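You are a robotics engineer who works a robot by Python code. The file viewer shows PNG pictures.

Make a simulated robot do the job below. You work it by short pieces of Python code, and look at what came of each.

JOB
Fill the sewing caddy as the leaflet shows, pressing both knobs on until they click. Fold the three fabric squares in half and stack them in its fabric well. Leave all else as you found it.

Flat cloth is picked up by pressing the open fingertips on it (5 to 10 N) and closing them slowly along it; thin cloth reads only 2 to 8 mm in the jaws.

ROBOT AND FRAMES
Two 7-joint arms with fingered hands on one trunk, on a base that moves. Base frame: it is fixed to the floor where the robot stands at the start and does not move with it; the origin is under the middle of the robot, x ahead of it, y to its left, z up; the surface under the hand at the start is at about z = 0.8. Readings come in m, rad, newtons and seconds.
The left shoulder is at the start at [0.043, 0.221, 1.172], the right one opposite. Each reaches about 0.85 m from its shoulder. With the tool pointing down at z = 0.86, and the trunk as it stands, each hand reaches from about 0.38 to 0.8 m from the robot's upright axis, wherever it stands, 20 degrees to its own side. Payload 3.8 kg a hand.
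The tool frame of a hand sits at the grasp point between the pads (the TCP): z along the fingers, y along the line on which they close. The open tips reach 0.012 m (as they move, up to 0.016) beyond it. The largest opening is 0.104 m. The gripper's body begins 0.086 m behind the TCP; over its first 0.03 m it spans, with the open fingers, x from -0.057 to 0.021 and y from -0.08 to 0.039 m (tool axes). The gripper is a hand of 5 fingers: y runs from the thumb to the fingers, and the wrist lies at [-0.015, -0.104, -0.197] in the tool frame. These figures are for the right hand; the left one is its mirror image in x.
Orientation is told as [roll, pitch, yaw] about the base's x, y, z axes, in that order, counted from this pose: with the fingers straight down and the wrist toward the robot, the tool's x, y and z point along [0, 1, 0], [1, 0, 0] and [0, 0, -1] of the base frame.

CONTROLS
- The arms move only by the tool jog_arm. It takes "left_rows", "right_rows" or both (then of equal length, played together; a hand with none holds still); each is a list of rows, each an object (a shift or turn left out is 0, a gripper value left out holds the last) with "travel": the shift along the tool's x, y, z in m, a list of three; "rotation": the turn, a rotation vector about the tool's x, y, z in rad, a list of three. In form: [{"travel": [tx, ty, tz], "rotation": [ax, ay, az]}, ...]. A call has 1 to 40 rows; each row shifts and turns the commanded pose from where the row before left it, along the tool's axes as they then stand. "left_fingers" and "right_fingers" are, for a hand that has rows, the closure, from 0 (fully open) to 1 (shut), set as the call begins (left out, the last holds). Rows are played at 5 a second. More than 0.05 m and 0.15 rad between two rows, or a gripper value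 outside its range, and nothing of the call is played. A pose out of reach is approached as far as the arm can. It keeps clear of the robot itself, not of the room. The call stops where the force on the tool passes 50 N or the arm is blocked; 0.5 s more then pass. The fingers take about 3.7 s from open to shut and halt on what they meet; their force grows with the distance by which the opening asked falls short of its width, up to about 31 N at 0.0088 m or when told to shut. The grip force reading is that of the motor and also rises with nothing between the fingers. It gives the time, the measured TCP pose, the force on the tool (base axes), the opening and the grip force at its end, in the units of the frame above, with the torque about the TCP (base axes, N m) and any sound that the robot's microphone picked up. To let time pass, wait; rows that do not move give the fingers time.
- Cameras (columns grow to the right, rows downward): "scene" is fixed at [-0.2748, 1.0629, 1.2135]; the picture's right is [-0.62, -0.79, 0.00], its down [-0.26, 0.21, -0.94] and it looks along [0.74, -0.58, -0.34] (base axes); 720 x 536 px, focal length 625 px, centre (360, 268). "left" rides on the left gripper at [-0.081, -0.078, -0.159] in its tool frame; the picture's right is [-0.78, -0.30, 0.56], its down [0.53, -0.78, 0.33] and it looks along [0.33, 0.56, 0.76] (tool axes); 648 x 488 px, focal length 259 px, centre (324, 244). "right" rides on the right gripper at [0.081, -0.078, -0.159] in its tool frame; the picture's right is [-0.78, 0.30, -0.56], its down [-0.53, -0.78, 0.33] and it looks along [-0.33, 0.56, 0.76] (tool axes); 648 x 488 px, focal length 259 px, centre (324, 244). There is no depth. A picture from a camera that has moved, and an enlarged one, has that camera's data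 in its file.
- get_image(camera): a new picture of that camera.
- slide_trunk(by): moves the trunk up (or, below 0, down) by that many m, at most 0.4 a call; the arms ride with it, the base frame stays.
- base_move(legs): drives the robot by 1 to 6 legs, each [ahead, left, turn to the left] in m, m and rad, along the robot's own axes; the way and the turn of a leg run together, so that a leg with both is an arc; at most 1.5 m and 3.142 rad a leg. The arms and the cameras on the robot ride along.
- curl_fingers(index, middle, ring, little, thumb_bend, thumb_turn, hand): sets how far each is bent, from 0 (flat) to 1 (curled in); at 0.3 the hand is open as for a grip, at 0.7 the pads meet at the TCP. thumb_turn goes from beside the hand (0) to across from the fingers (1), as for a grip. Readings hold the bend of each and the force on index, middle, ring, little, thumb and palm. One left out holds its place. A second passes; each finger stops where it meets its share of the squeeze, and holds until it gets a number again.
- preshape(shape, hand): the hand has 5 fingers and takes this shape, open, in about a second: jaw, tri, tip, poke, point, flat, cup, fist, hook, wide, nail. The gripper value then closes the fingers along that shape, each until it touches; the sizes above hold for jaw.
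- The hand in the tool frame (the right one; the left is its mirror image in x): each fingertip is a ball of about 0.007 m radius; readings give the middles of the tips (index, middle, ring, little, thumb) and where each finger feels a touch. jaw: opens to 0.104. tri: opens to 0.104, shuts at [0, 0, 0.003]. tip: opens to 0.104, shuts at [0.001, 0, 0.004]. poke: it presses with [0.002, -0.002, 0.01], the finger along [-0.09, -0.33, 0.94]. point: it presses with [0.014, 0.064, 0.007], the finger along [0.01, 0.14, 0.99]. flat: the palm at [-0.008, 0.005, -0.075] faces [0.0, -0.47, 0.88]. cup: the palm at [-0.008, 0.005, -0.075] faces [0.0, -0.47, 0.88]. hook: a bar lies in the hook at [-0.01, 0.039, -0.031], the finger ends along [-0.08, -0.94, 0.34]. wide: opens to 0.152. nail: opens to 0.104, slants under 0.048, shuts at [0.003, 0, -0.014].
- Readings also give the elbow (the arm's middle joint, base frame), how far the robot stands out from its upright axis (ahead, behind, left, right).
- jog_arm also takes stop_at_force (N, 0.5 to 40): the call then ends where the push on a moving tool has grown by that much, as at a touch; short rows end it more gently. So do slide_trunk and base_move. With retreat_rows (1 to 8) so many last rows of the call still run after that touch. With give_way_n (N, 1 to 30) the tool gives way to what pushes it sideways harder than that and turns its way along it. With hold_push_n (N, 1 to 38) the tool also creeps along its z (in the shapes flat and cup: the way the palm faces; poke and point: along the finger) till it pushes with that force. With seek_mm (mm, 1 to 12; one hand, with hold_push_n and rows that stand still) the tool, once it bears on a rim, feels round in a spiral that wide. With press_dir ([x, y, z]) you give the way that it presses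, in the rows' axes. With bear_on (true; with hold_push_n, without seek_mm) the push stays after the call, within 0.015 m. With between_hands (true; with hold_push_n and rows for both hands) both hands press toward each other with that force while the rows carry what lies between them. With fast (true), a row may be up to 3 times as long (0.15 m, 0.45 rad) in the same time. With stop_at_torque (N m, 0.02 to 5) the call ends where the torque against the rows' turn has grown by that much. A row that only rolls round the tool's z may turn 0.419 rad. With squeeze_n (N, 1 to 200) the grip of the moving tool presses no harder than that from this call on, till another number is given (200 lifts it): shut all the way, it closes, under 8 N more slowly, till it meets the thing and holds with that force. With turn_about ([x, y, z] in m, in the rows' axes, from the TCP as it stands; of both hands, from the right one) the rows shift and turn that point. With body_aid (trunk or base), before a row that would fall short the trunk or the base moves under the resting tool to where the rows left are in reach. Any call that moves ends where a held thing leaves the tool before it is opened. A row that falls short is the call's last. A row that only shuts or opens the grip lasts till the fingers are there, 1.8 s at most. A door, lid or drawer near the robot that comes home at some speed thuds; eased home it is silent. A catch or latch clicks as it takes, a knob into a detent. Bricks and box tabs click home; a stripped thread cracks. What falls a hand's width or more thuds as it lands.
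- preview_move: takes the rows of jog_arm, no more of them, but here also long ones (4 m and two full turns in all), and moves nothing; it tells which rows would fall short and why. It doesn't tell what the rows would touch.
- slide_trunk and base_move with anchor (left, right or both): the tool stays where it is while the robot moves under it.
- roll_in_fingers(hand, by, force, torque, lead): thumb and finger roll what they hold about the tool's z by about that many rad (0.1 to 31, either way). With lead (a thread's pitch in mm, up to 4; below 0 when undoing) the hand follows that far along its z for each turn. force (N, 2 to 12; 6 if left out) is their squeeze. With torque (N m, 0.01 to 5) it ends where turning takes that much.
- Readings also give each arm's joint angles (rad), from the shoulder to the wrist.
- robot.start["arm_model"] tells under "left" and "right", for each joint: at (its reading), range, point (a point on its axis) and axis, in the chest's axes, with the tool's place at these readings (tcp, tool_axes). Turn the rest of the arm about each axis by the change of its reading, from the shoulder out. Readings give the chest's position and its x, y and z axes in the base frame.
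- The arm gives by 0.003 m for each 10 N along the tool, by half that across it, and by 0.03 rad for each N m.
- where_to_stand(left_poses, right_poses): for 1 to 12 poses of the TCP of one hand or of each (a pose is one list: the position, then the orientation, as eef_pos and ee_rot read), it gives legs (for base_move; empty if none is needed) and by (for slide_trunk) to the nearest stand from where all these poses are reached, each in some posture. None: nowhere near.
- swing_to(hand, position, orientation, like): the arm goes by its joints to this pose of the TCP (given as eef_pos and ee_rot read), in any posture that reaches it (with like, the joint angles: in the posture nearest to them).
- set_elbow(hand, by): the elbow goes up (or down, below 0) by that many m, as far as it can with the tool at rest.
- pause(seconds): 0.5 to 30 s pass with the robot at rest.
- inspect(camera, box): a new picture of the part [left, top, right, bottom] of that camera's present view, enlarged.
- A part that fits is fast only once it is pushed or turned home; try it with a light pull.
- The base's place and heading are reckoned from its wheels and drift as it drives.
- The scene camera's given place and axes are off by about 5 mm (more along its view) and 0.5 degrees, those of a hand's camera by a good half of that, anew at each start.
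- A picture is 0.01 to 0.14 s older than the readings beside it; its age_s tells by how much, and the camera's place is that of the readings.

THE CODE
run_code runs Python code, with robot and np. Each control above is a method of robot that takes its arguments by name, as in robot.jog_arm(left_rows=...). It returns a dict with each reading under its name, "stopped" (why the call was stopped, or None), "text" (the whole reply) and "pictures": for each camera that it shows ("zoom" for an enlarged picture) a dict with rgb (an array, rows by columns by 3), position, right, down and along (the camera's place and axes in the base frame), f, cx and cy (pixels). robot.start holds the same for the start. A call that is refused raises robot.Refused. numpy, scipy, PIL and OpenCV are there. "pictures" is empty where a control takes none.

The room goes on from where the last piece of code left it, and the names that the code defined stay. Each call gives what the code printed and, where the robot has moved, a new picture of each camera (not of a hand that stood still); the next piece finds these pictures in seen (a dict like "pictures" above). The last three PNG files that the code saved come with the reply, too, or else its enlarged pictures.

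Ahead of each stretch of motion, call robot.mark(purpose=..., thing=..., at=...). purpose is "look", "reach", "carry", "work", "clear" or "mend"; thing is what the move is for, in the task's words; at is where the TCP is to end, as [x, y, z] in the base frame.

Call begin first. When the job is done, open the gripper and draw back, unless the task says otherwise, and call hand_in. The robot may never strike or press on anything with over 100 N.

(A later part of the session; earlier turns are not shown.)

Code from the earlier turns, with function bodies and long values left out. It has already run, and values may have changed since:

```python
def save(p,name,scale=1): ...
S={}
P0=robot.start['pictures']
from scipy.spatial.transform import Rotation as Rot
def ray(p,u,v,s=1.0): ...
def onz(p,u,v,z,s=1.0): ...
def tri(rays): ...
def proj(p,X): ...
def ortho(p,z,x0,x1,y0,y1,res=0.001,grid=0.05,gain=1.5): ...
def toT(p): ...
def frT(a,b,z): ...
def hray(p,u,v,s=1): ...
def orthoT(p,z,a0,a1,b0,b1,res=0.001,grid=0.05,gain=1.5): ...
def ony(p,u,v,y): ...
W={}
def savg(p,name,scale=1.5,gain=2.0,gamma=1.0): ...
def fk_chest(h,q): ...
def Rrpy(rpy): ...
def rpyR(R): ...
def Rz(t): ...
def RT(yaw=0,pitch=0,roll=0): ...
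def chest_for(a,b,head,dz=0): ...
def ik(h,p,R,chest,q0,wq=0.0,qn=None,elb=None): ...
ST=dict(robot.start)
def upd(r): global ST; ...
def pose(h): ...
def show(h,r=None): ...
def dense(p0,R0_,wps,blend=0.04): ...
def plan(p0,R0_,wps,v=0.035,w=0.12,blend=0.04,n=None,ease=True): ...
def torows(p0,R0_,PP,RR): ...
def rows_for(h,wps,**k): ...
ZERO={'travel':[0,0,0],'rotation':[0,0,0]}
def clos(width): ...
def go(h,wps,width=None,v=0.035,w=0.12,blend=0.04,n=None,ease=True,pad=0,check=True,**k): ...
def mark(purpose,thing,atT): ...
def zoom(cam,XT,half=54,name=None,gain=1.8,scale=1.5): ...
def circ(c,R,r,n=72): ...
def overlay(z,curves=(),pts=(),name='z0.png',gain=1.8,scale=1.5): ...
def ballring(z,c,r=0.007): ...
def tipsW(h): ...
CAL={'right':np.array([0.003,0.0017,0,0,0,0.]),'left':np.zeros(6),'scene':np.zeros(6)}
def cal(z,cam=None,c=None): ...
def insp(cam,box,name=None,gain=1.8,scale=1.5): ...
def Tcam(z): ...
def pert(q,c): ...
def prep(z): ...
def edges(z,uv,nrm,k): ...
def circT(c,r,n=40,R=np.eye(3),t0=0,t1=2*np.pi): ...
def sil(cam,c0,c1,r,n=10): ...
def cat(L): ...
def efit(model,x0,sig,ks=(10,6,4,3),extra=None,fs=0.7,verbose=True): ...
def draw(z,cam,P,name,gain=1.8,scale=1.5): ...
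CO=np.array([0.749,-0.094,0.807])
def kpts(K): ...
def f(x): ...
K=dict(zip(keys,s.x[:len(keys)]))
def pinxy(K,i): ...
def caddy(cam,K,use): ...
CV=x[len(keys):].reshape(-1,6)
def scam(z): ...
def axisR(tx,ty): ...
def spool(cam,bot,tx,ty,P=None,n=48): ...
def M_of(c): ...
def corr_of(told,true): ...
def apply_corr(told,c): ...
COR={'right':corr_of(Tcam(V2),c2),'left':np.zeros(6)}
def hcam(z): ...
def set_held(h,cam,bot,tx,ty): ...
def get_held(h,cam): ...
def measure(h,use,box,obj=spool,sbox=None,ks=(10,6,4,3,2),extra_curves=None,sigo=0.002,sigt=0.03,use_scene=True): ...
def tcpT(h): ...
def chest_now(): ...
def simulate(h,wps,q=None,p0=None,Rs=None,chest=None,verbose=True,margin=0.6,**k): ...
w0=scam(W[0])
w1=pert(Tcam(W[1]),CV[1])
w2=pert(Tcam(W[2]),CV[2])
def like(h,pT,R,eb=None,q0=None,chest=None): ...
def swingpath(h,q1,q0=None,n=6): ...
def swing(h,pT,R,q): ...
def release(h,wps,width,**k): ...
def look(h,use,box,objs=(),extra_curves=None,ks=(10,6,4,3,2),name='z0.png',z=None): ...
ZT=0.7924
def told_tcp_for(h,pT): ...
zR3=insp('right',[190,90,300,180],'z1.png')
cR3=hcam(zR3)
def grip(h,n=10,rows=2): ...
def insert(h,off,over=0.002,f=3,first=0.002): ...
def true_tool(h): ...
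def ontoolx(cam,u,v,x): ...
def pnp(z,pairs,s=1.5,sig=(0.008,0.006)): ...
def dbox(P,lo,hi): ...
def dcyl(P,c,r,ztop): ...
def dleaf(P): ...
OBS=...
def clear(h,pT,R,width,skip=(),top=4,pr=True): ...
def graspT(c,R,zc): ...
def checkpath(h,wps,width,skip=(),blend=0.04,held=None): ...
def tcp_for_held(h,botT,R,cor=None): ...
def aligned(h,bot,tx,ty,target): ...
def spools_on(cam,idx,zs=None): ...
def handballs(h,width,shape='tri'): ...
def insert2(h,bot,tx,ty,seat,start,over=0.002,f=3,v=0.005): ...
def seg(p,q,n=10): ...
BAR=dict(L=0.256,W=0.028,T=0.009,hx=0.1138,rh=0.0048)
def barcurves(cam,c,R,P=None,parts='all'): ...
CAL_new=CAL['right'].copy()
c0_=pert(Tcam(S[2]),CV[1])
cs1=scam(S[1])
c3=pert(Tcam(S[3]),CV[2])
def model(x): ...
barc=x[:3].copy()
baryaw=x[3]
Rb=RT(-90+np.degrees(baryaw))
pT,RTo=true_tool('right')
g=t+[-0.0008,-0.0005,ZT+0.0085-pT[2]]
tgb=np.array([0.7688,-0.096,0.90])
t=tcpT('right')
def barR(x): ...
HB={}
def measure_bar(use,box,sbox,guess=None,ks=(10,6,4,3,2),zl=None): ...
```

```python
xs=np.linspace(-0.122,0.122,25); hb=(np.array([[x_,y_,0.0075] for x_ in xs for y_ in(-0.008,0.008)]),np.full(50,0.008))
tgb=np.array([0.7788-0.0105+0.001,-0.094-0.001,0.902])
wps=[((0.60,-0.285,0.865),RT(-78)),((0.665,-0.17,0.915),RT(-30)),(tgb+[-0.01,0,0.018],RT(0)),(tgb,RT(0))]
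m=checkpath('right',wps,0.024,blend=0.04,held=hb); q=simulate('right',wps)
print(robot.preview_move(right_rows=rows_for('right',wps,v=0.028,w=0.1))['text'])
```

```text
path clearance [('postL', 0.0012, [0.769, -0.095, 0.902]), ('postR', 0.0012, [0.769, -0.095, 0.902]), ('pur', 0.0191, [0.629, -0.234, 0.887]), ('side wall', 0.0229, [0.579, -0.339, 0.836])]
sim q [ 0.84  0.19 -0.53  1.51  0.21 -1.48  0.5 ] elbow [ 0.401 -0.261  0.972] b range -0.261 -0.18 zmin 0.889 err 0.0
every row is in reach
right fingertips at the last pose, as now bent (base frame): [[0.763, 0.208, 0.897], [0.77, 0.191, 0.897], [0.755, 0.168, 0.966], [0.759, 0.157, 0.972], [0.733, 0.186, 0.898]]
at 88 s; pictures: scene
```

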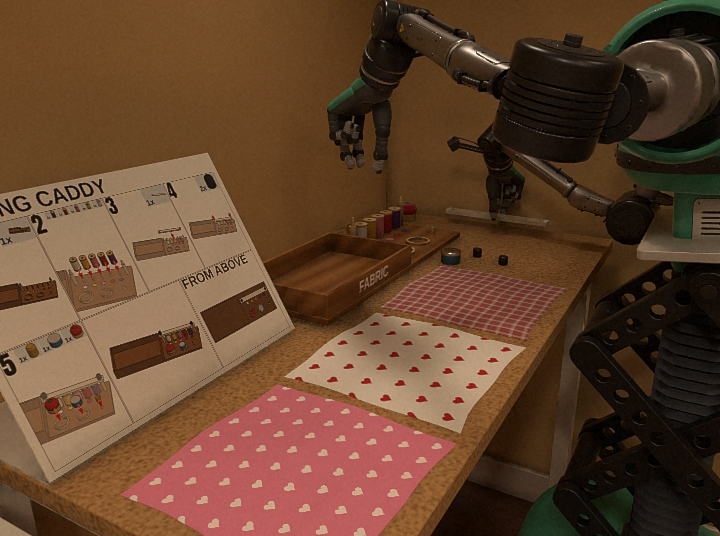

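```python
r=go('right',wps,v=0.028,w=0.1); print(ST.get('right_touch'))
COR['right']=np.array([0.0105,0.0003,0.,0.0056,0.0013,0.0006])
cb,Rbar=measure_bar(['dwh','dyel','dpink','dred','dpur','postL','ringL','ringS'],[60,150,440,488],[320,165,440,255])
PL=CO+[K['dp'],K['post'],0]; PR=CO+[K['dp'],-K['post'],0]; print(PL,PR)
```

```text
right t 91.8 T [ 0.7697 -0.0947  0.9009] rpy [-0.1  0.1 -0.3] w 0.0217 grip 12.2 F [ 0.4  0.  -1.1] ff [5.8, 5.4, 0.0, 0.0, 11.2, 0.1] elbow [ 0.404 -0.27   0.978] q [ 0.86  0.22 -0.58  1.51  0.25 -1.48  0.55] stopped: None
[[0.0086, 0.0116, 0.0044], [-0.0092, 0.0125, 0.0046], None, None, [0.0, -0.0135, 0.0032]]
edge fit: n 351 median 0.14 inliers 1.0
edge fit: n 334 median 0.34 inliers 0.88
bar top middle [ 0.7781 -0.0933  0.8981] yaw,pitch,roll [89.21 -0.03 -0.35] holes [0.7797 0.0207 0.8982] [ 0.7766 -0.2073  0.8981]
[0.7788 0.0198 0.807 ] [ 0.7788 -0.2078  0.807 ]
at 92 s; pictures: scene, right, z0.png, z1.png
```

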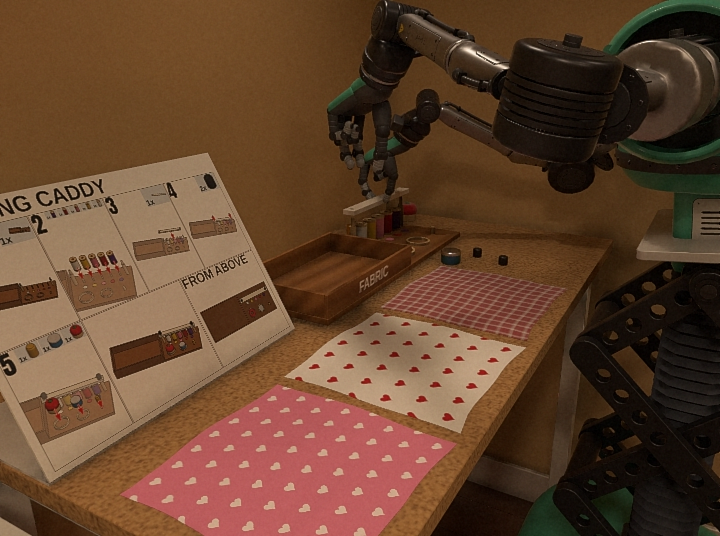

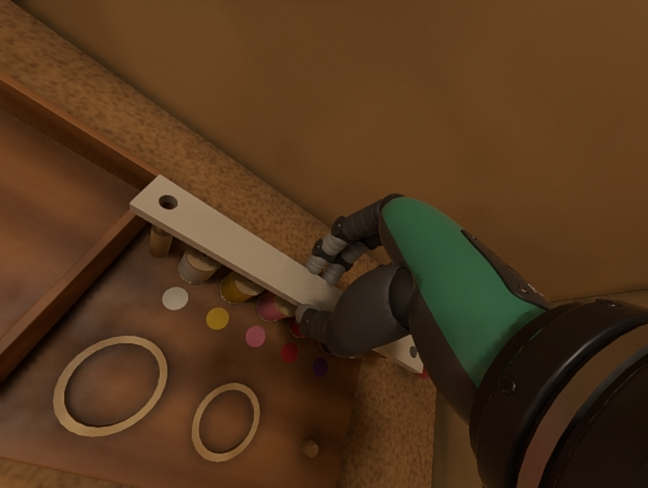

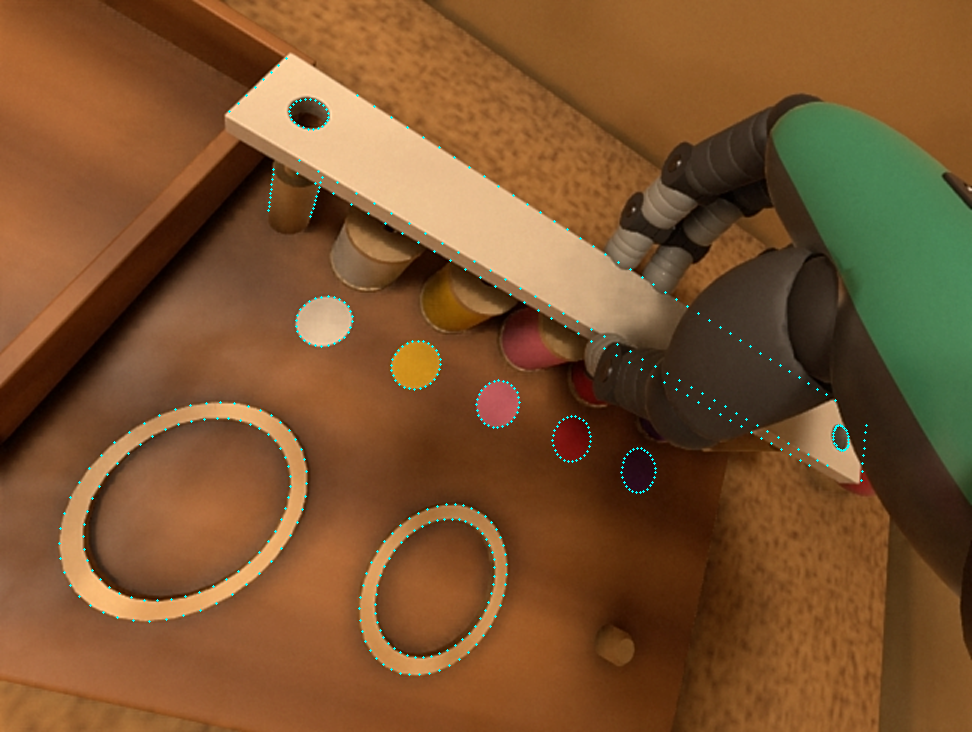

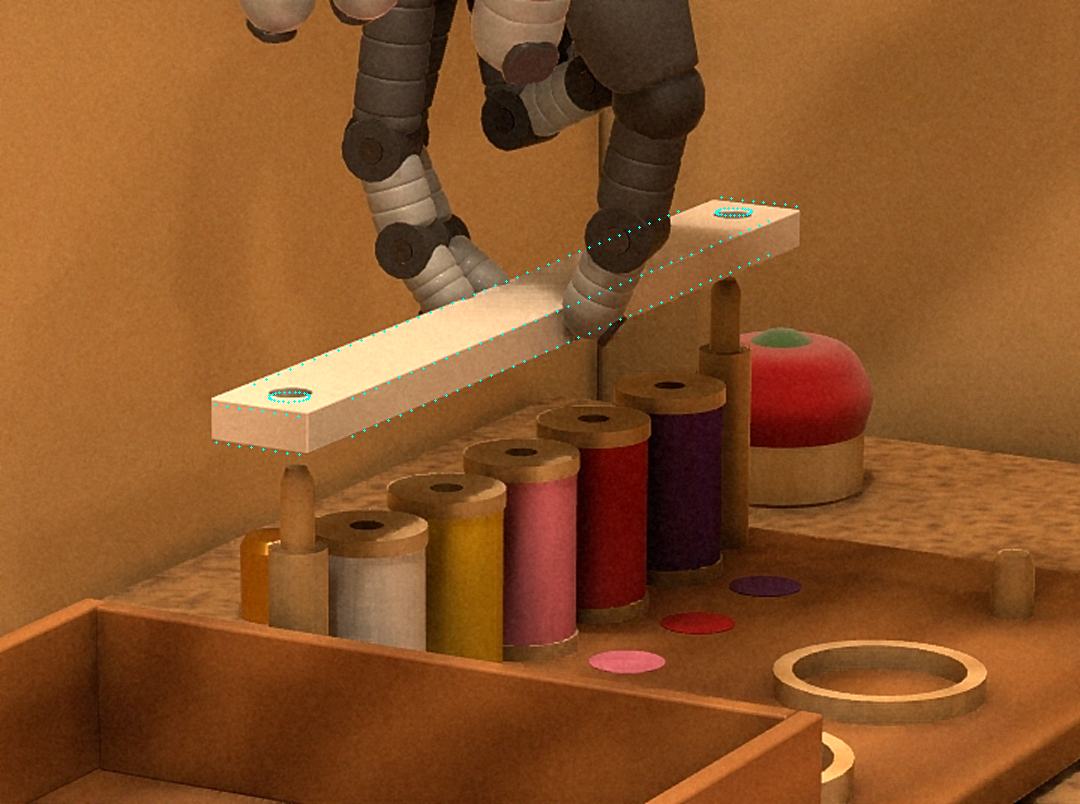

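```python
t=tcpT('right'); p,R=pose('right'); R1=Rz(np.radians(0.88))@R
r=go('right',[(t+[0.0007,-0.0007,-0.0055],R1)],n=2)
cb,Rbar=measure_bar(['dwh','dyel','dpink','dred','dpur','postL','ringL','ringS'],[60,150,440,488],[320,165,440,255],ks=(5,4,3,2))
```

```text
right t 92.5 T [ 0.7702 -0.0957  0.8948] rpy [0.  0.2 0.8] w 0.0217 grip 11.9 F [ 0.6  0.1 -0.6] ff [5.6, 5.5, 0.1, 0.0, 11.2, 0.0] elbow [ 0.403 -0.272  0.976] q [ 0.86  0.23 -0.58  1.5   0.26 -1.46  0.52] stopped: None
edge fit: n 350 median 0.14 inliers 0.99
edge fit: n 335 median 0.32 inliers 0.86
bar top middle [ 0.7787 -0.0936  0.8926] yaw,pitch,roll [90.22 -0.1  -0.32] holes [0.7782 0.0204 0.8928] [ 0.7791 -0.2077  0.8924]
at 93 s; pictures: scene, right, z0.png, z1.png
```

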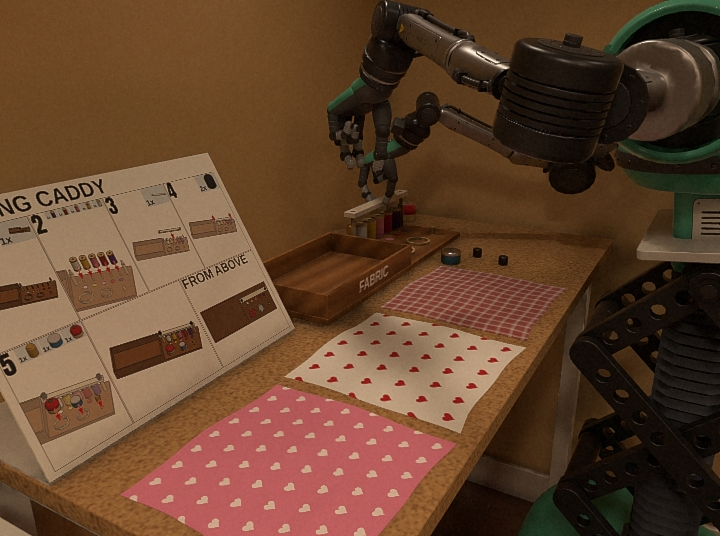

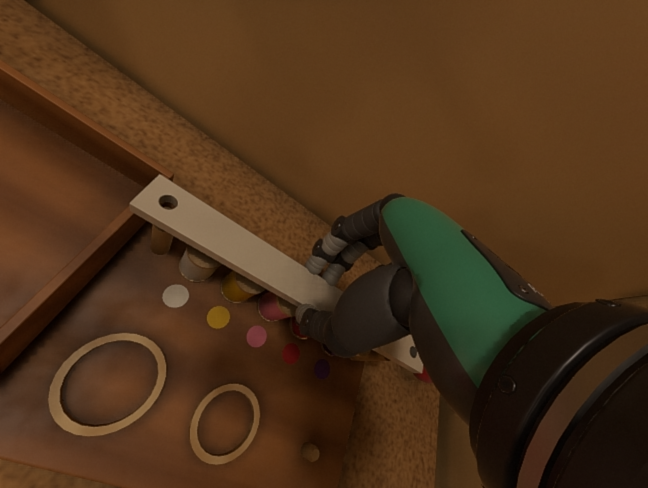

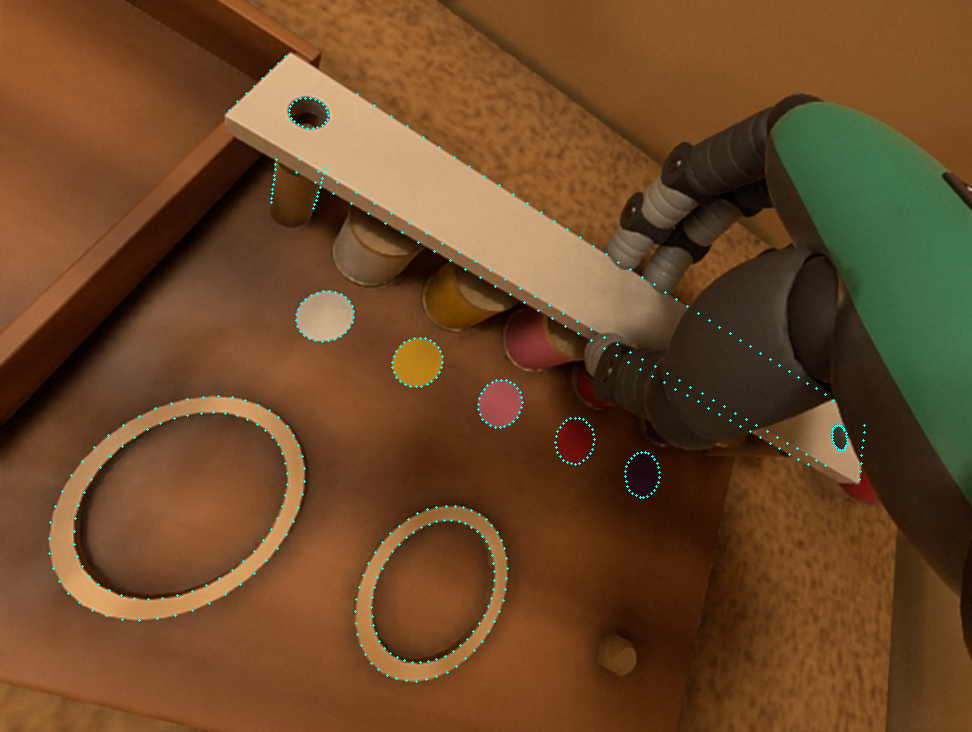

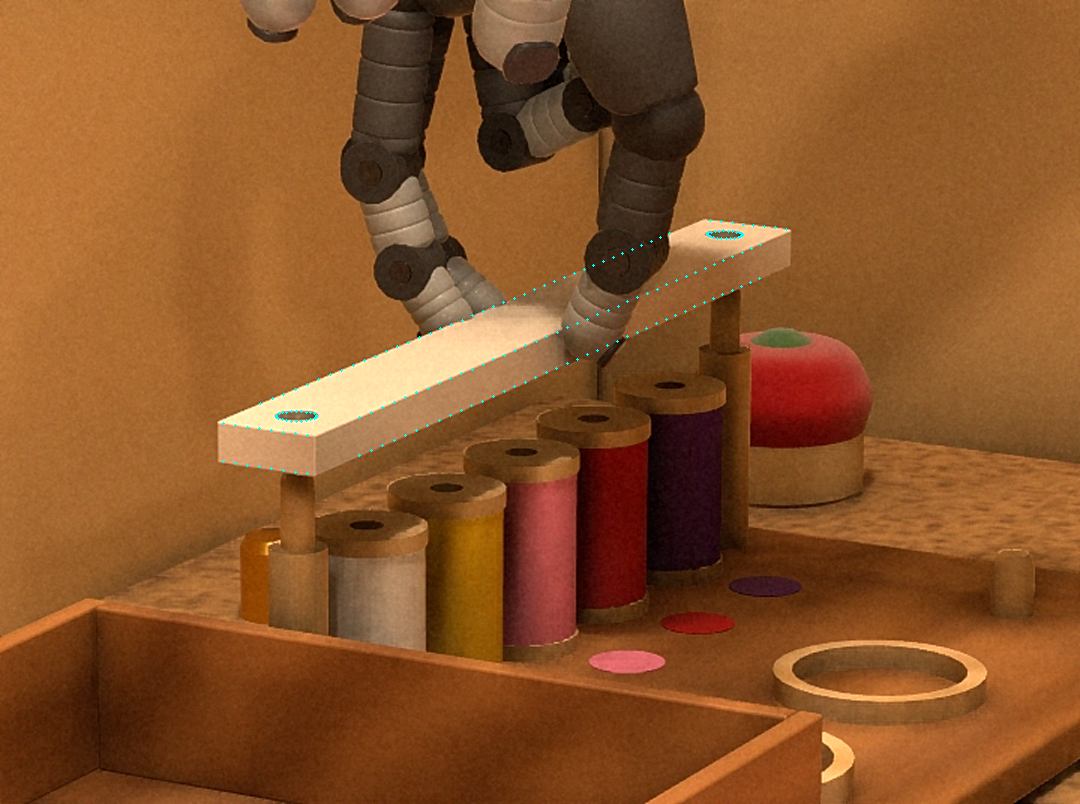

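```python
t=tcpT('right')
r=go('right',[(t+[0,-0.0003,-0.0235],None)],v=0.003,ease=False,stop_at_force=3); print(tcpT('right')-t)
zs=insp('scene',[320,175,440,265],'z0.png')
```

```text
right t 94.9 T [ 0.7703 -0.0957  0.8741] rpy [0.  0.1 0.8] w 0.022 grip 12.3 F [-0.4 -0.4  1.1] ff [5.8, 5.7, 0.0, 0.1, 11.7, 0.0] elbow [ 0.396 -0.271  0.97 ] q [ 0.83  0.23 -0.58  1.48  0.24 -1.41  0.53] stopped: stopped in row 8 (right hand): the force on the tool changed by as much as was asked; the commanded pose now lies on the row's line, as far along as the tool got
[ 0.0001  0.0001 -0.0207]
at 95 s; pictures: scene, right, z0.png
```

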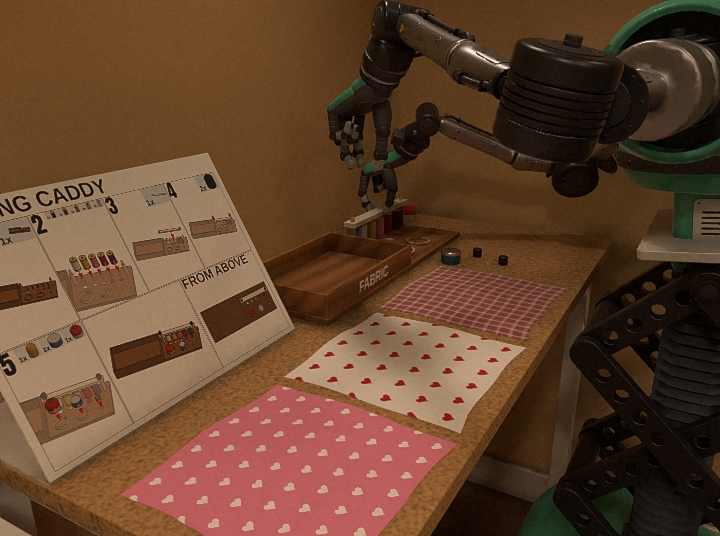

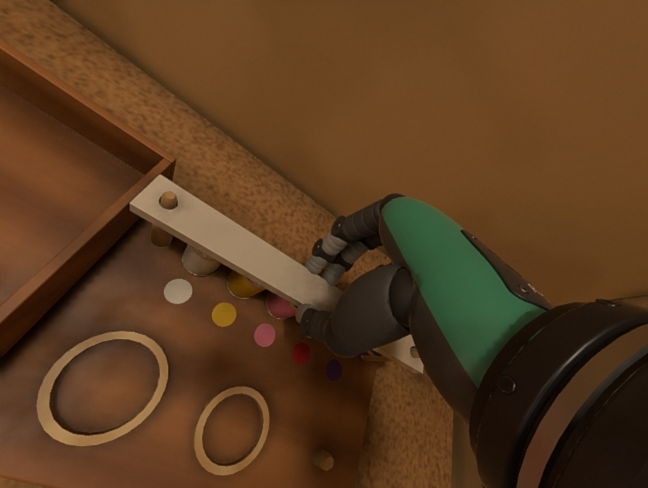

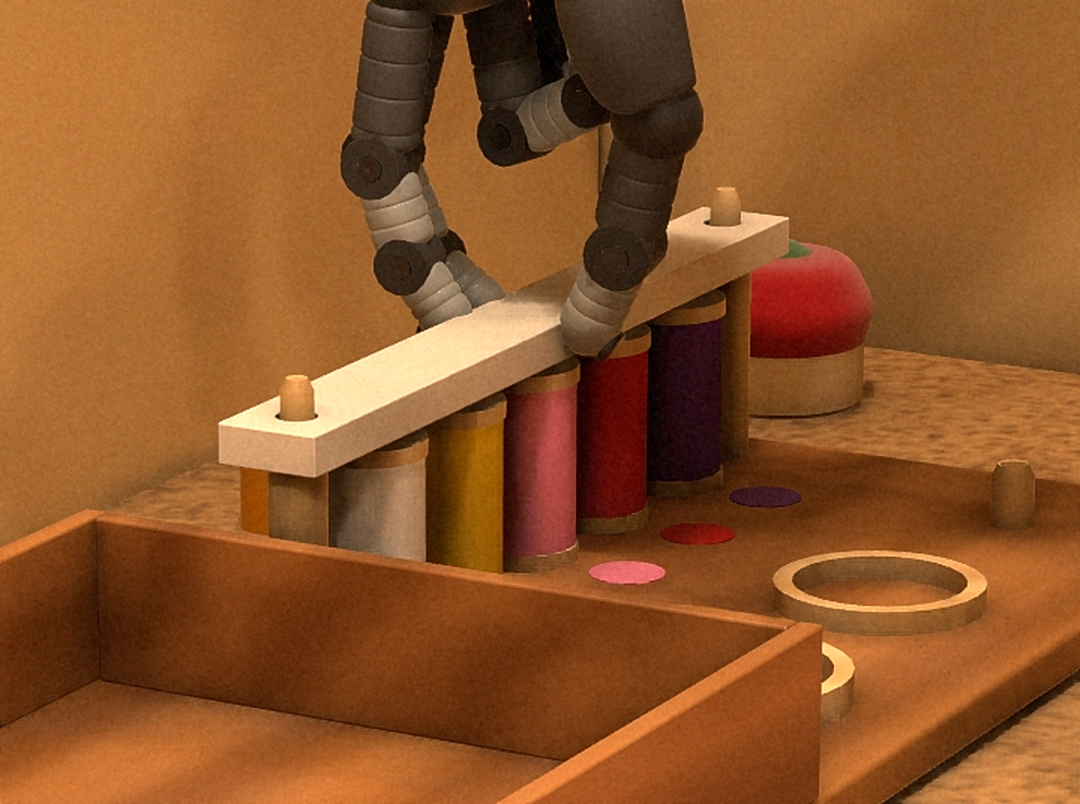

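```python
def revolve(prof,side=None,n=36):
    """prof: list of (r,z); returns an outline model"""
    tt=np.linspace(0,2*np.pi,120,endpoint=False)
    L=np.concatenate([np.stack([r*np.cos(tt),r*np.sin(tt),np.full_like(tt,z)],1) for r,z in prof])
    th=np.linspace(0,2*np.pi,n,endpoint=False)+0.03; Dn=np.stack([np.cos(th),np.sin(th)],1)
    def fn(cam,bot,tx,ty):
        R=axisR(tx,ty); P=np.asarray(bot)+L@R.T; uv=proj(cam,P); i=(uv@Dn.T).argmax(0); Q=P[i]
        T=-np.outer(Dn[:,1],cam['right'])+np.outer(Dn[:,0],cam['down']); out=[(Q,T)]
        if side: out.append(sil(cam,bot+R[:,2]*side[1],bot+R[:,2]*side[2],side[0],5))
        return cat(out)
    return fn
def knobfn(r,H,c): return revolve([(r,0),(r,H-c)]+[(r-c+c*np.cos(a),H-c+c*np.sin(a)) for a in np.radians([20,45,70,90])],side=(r,0.003,H-c-0.002))
CAL['right']=np.array([0.003,0.0017,0,0,0,0.]); P0r={**P0['right'],'cam':'right'}; c0f=pert(Tcam(P0r),CV[1]); CAL['right']=CAL_new
kA=onz(cs1,751,580,ZT,1.5); kB=onz(cs1,949,642,ZT,1.5)
kA=tri([ray(c0_,357,646,1.5),ray(cs1,751,556,1.5)])[0]; kB=tri([ray(c0f,156,217),ray(cs1,950,616,1.5)])[0]; kA[2]=kB[2]=ZT; print(kA,kB)
def model(x):
    f=knobfn(*x[4:7]); A=np.r_[x[0:2],x[7]];B=np.r_[x[2:4],x[7]]
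    return [(S[1],cs1,*f(cs1,A,0,0)),(S[1],cs1,*f(cs1,B,0,0)),(S[2],c0_,*f(c0_,A,0,0)),(P0r,c0f,*f(c0f,B,0,0)),(S[3],c3,*f(c3,A,0,0))]
x=efit(model,np.r_[kA[:2],kB[:2],0.01,0.02,0.004,ZT],[0.002]*4+[0.001,0.002,0.001,0.001],ks=(5,3,2)); print(x)
kA=np.r_[x[:2],x[7]]; kB=np.r_[x[2:4],x[7]]; KN=x[4:7].copy(); knob=knobfn(*KN); m=model(x)
# tin, thimble, cushion
def tinfn(r,H,rl,hl): return revolve([(r,0),(r,H-hl),(rl,H-hl),(rl,H-0.001),(rl-0.001,H)],side=(r,0.003,H-hl-0.002))
def model2(x):
    f=tinfn(*x[2:6]); return [(z,c,*f(c,np.r_[x[:2],ZT+0.0005],0,0)) for z,c in((S[1],cs1),(S[2],c0_),(S[3],c3))]
x=efit(model2,[0.581,-0.045,0.02,0.026,0.0207,0.006],[0.002]*4+[0.001,0.001],ks=(8,5,3,2)); print('tin',x); tin=np.r_[x[:2],ZT]; TN=x[2:6].copy(); m2=model2(x)
def cushfn(rb,hb_,rc,zc,hc): return revolve([(rb,0),(rb,hb_)]+[(rc*np.cos(a)**0.7,zc+hc*np.sin(a)) for a in np.radians([-30,-15,0,15,30,45,60,75,85])])
def model3(x):
    f=cushfn(*x[2:7]); return [(z,c,*f(c,np.r_[x[:2],ZT+0.0005],0,0)) for z,c in((W[0],w0),(W[1],w1),(W[2],w2))]
x=efit(model3,[0.815,-0.316,0.022,0.015,0.025,0.028,0.016],[0.002]*7,ks=(12,8,5,3)); print('cushion',x); cush=np.r_[x[:2],ZT]; CU=x[2:7].copy(); m3=model3(x)
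def thimfn(r0,r1,H,c): return revolve([(r0,0),(r1,H-c),(r1-0.7*c,H)])
t0=tri([ray(cR3,233,212,1.5),ray(c0_,524,108,1.5)])[0]; print(t0)
def model4(x):
    f=thimfn(*x[2:6]); return [(z,c,*f(c,np.r_[x[:2],ZT+0.0005],0,0)) for z,c in((zR3,cR3),(S[2],c0_),(S[3],c3))]
x=efit(model4,[t0[0],t0[1],0.0095,0.0095,0.024,0.003],[0.002]*2+[0.001]*2+[0.002,0.001],ks=(8,5,3,2)); print('thimble',x); thim=np.r_[x[:2],ZT]; TM=x[2:6].copy(); m4=model4(x)
draw(S[1],cs1,np.r_[m[0][2],m[1][2],m2[0][2]],'z0.png'); draw(*m3[0][:3],'z1.png'); draw(*m4[0][:3],'z2.png')
```

```text
[ 0.5466 -0.1114  0.7924] [ 0.4823 -0.0868  0.7924]
edge fit: n 230 median 0.21 inliers 0.92
[ 0.5468 -0.1115  0.4823 -0.0873  0.0095  0.0185  0.0036  0.7926]
edge fit: n 138 median 0.47 inliers 0.75
tin [ 0.5815 -0.0465  0.0202  0.0262  0.0206  0.006 ]
edge fit: n 103 median 0.98 inliers 0.52
cushion [ 0.8139 -0.3169  0.0242  0.015   0.0266  0.0266  0.0191]
[ 0.8786 -0.1292  0.8114]
edge fit: n 108 median 0.43 inliers 0.82
thimble [ 0.8748 -0.1308  0.0092  0.0088  0.0231  0.0029]
at 95 s; pictures: z0.png, z1.png, z2.png
```

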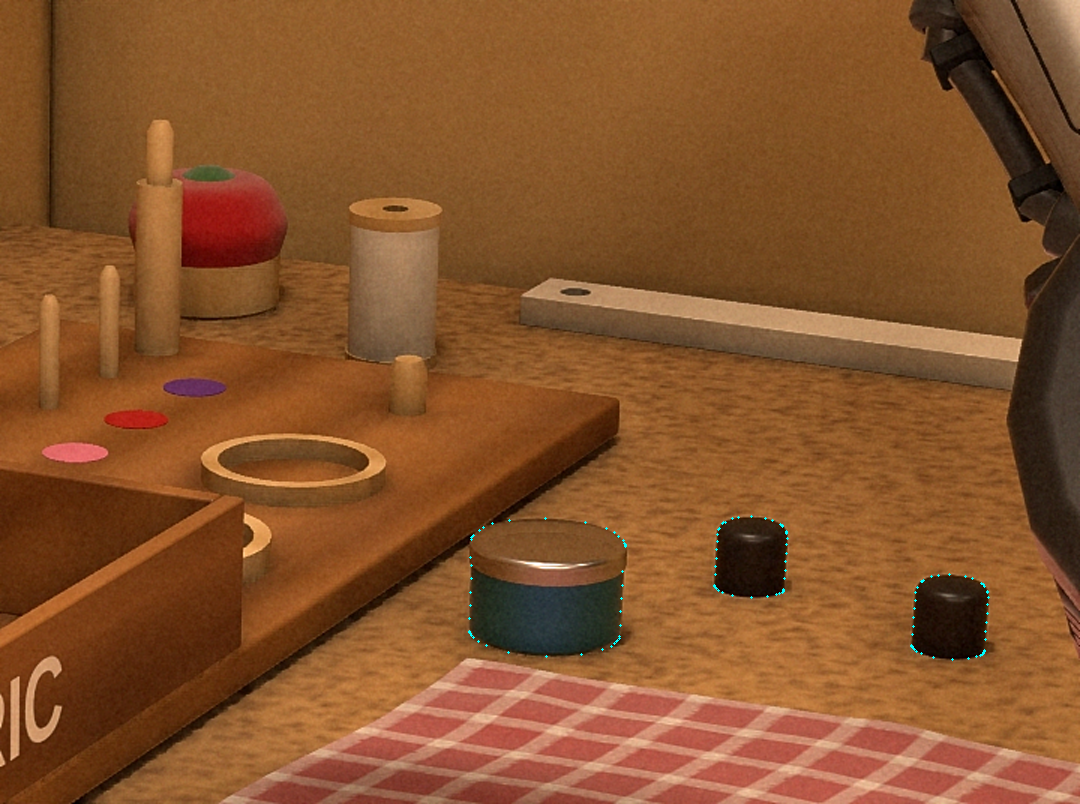

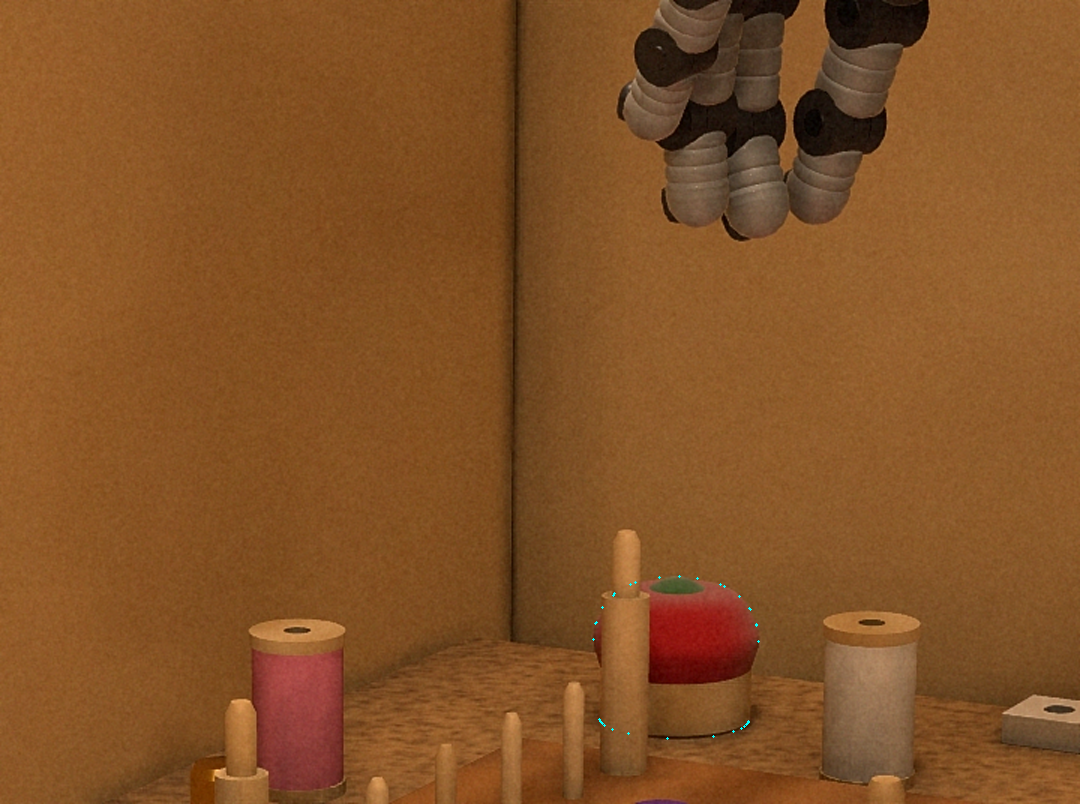

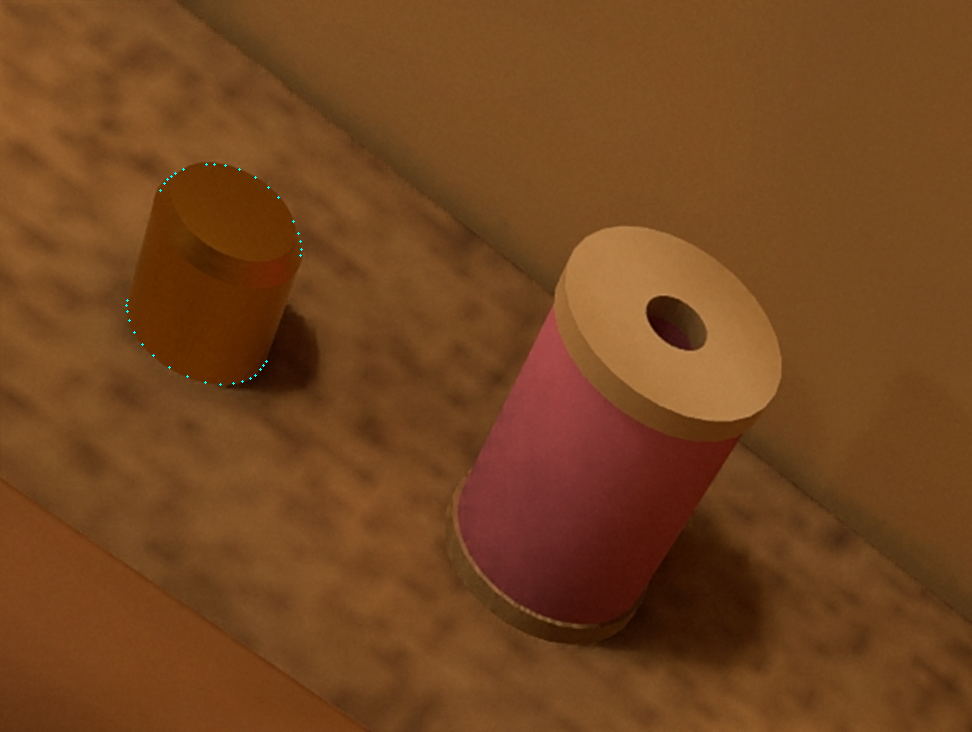

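```python
OBS['bar']=lambda P:dbox(P,[0.7653,-0.2225,0.861],[0.7923,0.0345,0.871])
OBS['tin']=lambda P:dcyl(P,tin,0.021,ZT+0.027); OBS['thimble']=lambda P:dcyl(P,thim,0.0095,ZT+0.024)
t=tcpT('right'); mark('clear','bar',t+[0,0,0.035])
r=release('right',[(t+[0,0,0.025],None),(t+[-0.045,0,0.035],None)],0.038,v=0.025,blend=0.015)
cork=np.array([0.0075,-0.0015,-0.002,0.006,0.001,0.001]); COR['right']=cork.copy()
g=told_tcp_for('right',[kA[0],kA[1],ZT+0.0141]); hv=g+[0,0,0.04]
simulate('right',[(hv,RT(0)),(g,RT(0))])
q=like('right',hv,RT(0),eb=-0.285); swingpath('right',q)
```

```text
right t 97.3 T [ 0.7245 -0.096   0.908 ] rpy [0.  0.  0.7] w 0.0372 grip 0.1 F [0.3 0.1 0.2] ff [0.1, 0.0, 0.1, 0.1, 0.1, 0.0] elbow [ 0.382 -0.286  0.96 ] q [ 0.76  0.28 -0.56  1.73  0.24 -1.57  0.57] stopped: None
sim q [ 0.51  0.83 -0.99  2.29  0.19 -1.45  1.16] elbow [ 0.287 -0.419  0.979] b range -0.419 -0.289 zmin 0.952 err 0.0001
like [ 0.04  0.27 -0.44  2.37 -0.1  -1.61  0.5 ] err 0.0 elbow [ 0.196 -0.285  0.886]
   [ 0.725 -0.096  0.909] [ 0.381 -0.286  0.96 ]
   [ 0.689 -0.093  0.885] [ 0.349 -0.286  0.935]
   [ 0.652 -0.093  0.867] [ 0.314 -0.286  0.914]
   [ 0.615 -0.095  0.856] [ 0.276 -0.286  0.899]
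   [ 0.577 -0.102  0.85 ] [ 0.236 -0.285  0.89 ]
   [ 0.539 -0.111  0.849] [ 0.196 -0.285  0.886]
at 97 s; pictures: scene, right
```

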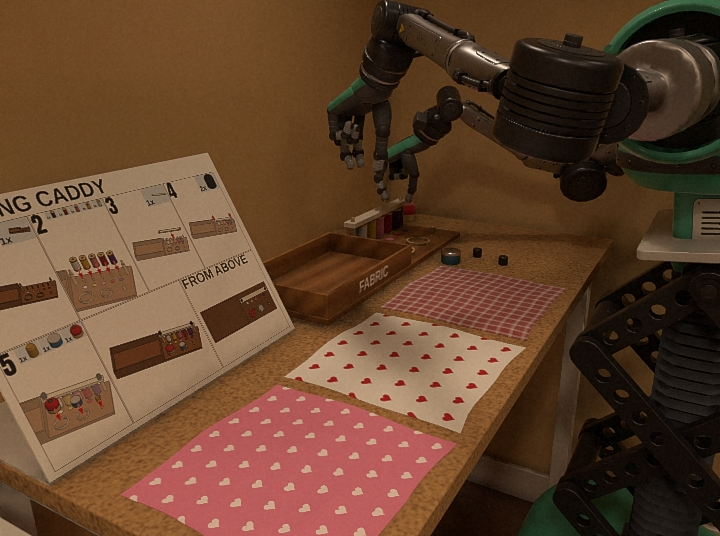

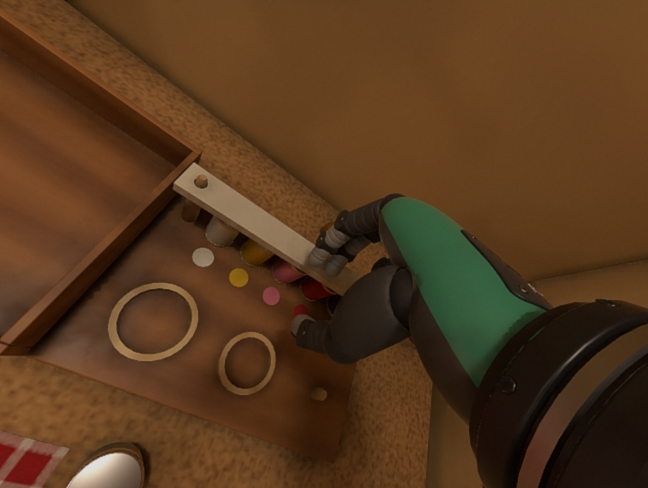

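```python
mark('reach','first knob',g)
r=swing('right',hv,RT(0),q)
tinf=tinfn(*TN)
z=insp('right',[60,60,420,420])
cam,(kA2,)=look('right',['ringS','dpink','dred','dpur'],None,[(knob,kA,0.0003)],z=z,extra_curves=lambda c:[knob(c,kA,0,0),knob(c,kB,0,0),tinf(c,tin+[0,0,0.0005],0,0)],ks=(10,6,4,3,2))
pT,RTo=true_tool('right'); print(pT)
```

```text
right t 99.1 T [ 0.5389 -0.111   0.849 ] rpy [ 0.2 -0.1 -0.1] w 0.0372 grip 0.0 F [-0.2 -0.2 -0.5] ff [0.1, 0.1, 0.0, 0.0, 0.0, 0.0] elbow [ 0.194 -0.285  0.886] q [ 0.04  0.27 -0.44  2.37 -0.1  -1.61  0.5 ] stopped: None
edge fit: n 317 median 0.17 inliers 0.94
edge fit: n 46 median 0.13 inliers 0.96
obj [ 0.5467 -0.1114  0.7926]
cor [ 0.0071  0.0016 -0.0044  0.0046  0.0012  0.0002]
[ 0.5459 -0.1087  0.8442]
at 99 s; pictures: scene, right, z0.png
```

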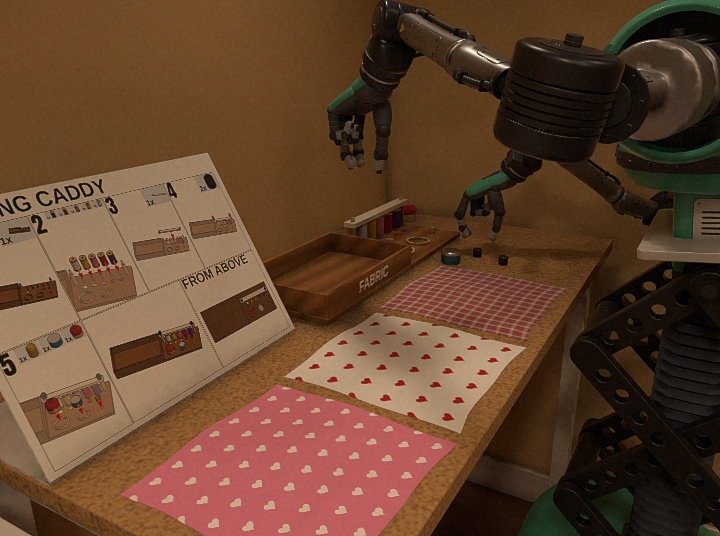

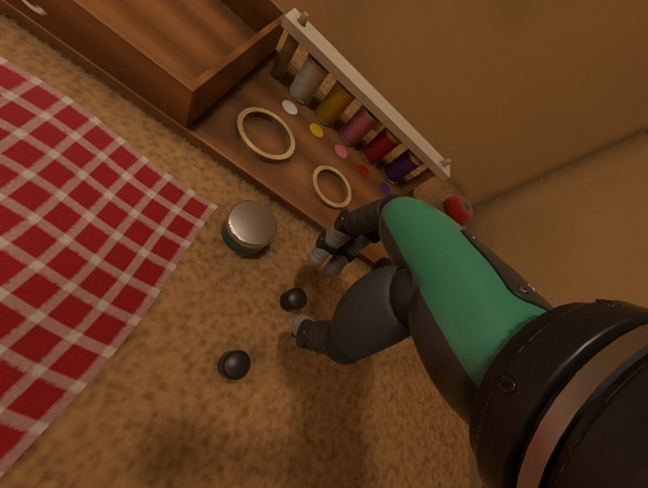

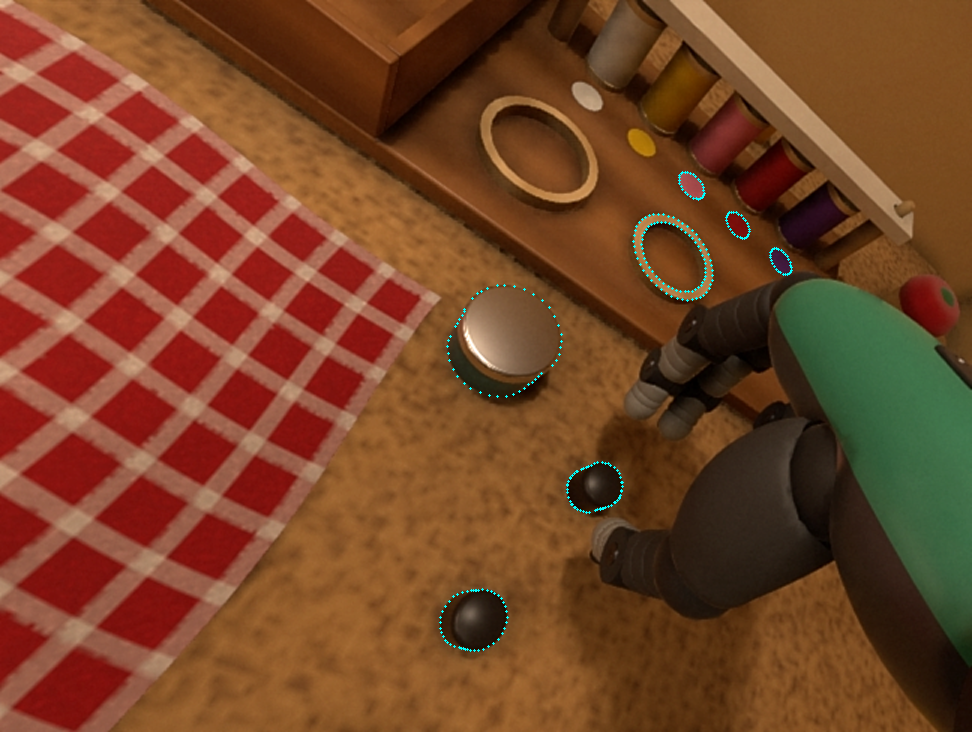

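```python
g=told_tcp_for('right',[kA2[0]-0.0005,kA2[1],ZT+0.0148])
r=go('right',[(g+[0,0,0.02],RT(0)),(g,RT(0))],v=0.014)
r=grip('right',12); print(ST.get('right_touch'))
z=insp('right',[250,230,370,350],'z0.png'); zs=insp('scene',[420,200,540,290],'z1.png')
```

```text
right t 100.4 T [ 0.54   -0.1136  0.8117] rpy [ 0.1  0.1 -0. ] w 0.0372 grip 0.0 F [-0.5 -0.1 -0.1] ff [0.0, 0.0, 0.0, 0.1, 0.0, 0.0] elbow [ 0.176 -0.292  0.888] q [-0.02  0.29 -0.44  2.3  -0.11 -1.48  0.52] stopped: None
right t 102.5 T [ 0.54   -0.1136  0.8117] rpy [ 0.1  0.1 -0. ] w 0.0103 grip 11.9 F [-0.3 -0.4 -0.3] ff [6.2, 4.9, 0.1, 0.1, 10.2, 0.1] elbow [ 0.176 -0.292  0.888] q [-0.02  0.29 -0.44  2.3  -0.11 -1.48  0.52] stopped: None
[[0.0095, 0.0114, 0.0041], [-0.0084, 0.0099, 0.0041], [-0.0245, -0.0076, -0.0626], [-0.0367, -0.0072, -0.0676], [-0.0004, -0.0143, 0.0036]]
[[0.0068, 0.0083, 0.0032], [-0.0056, 0.0062, 0.004], None, None, [0.0009, -0.009, 0.0011]]
at 103 s; pictures: scene, right, z0.png, z1.png
```

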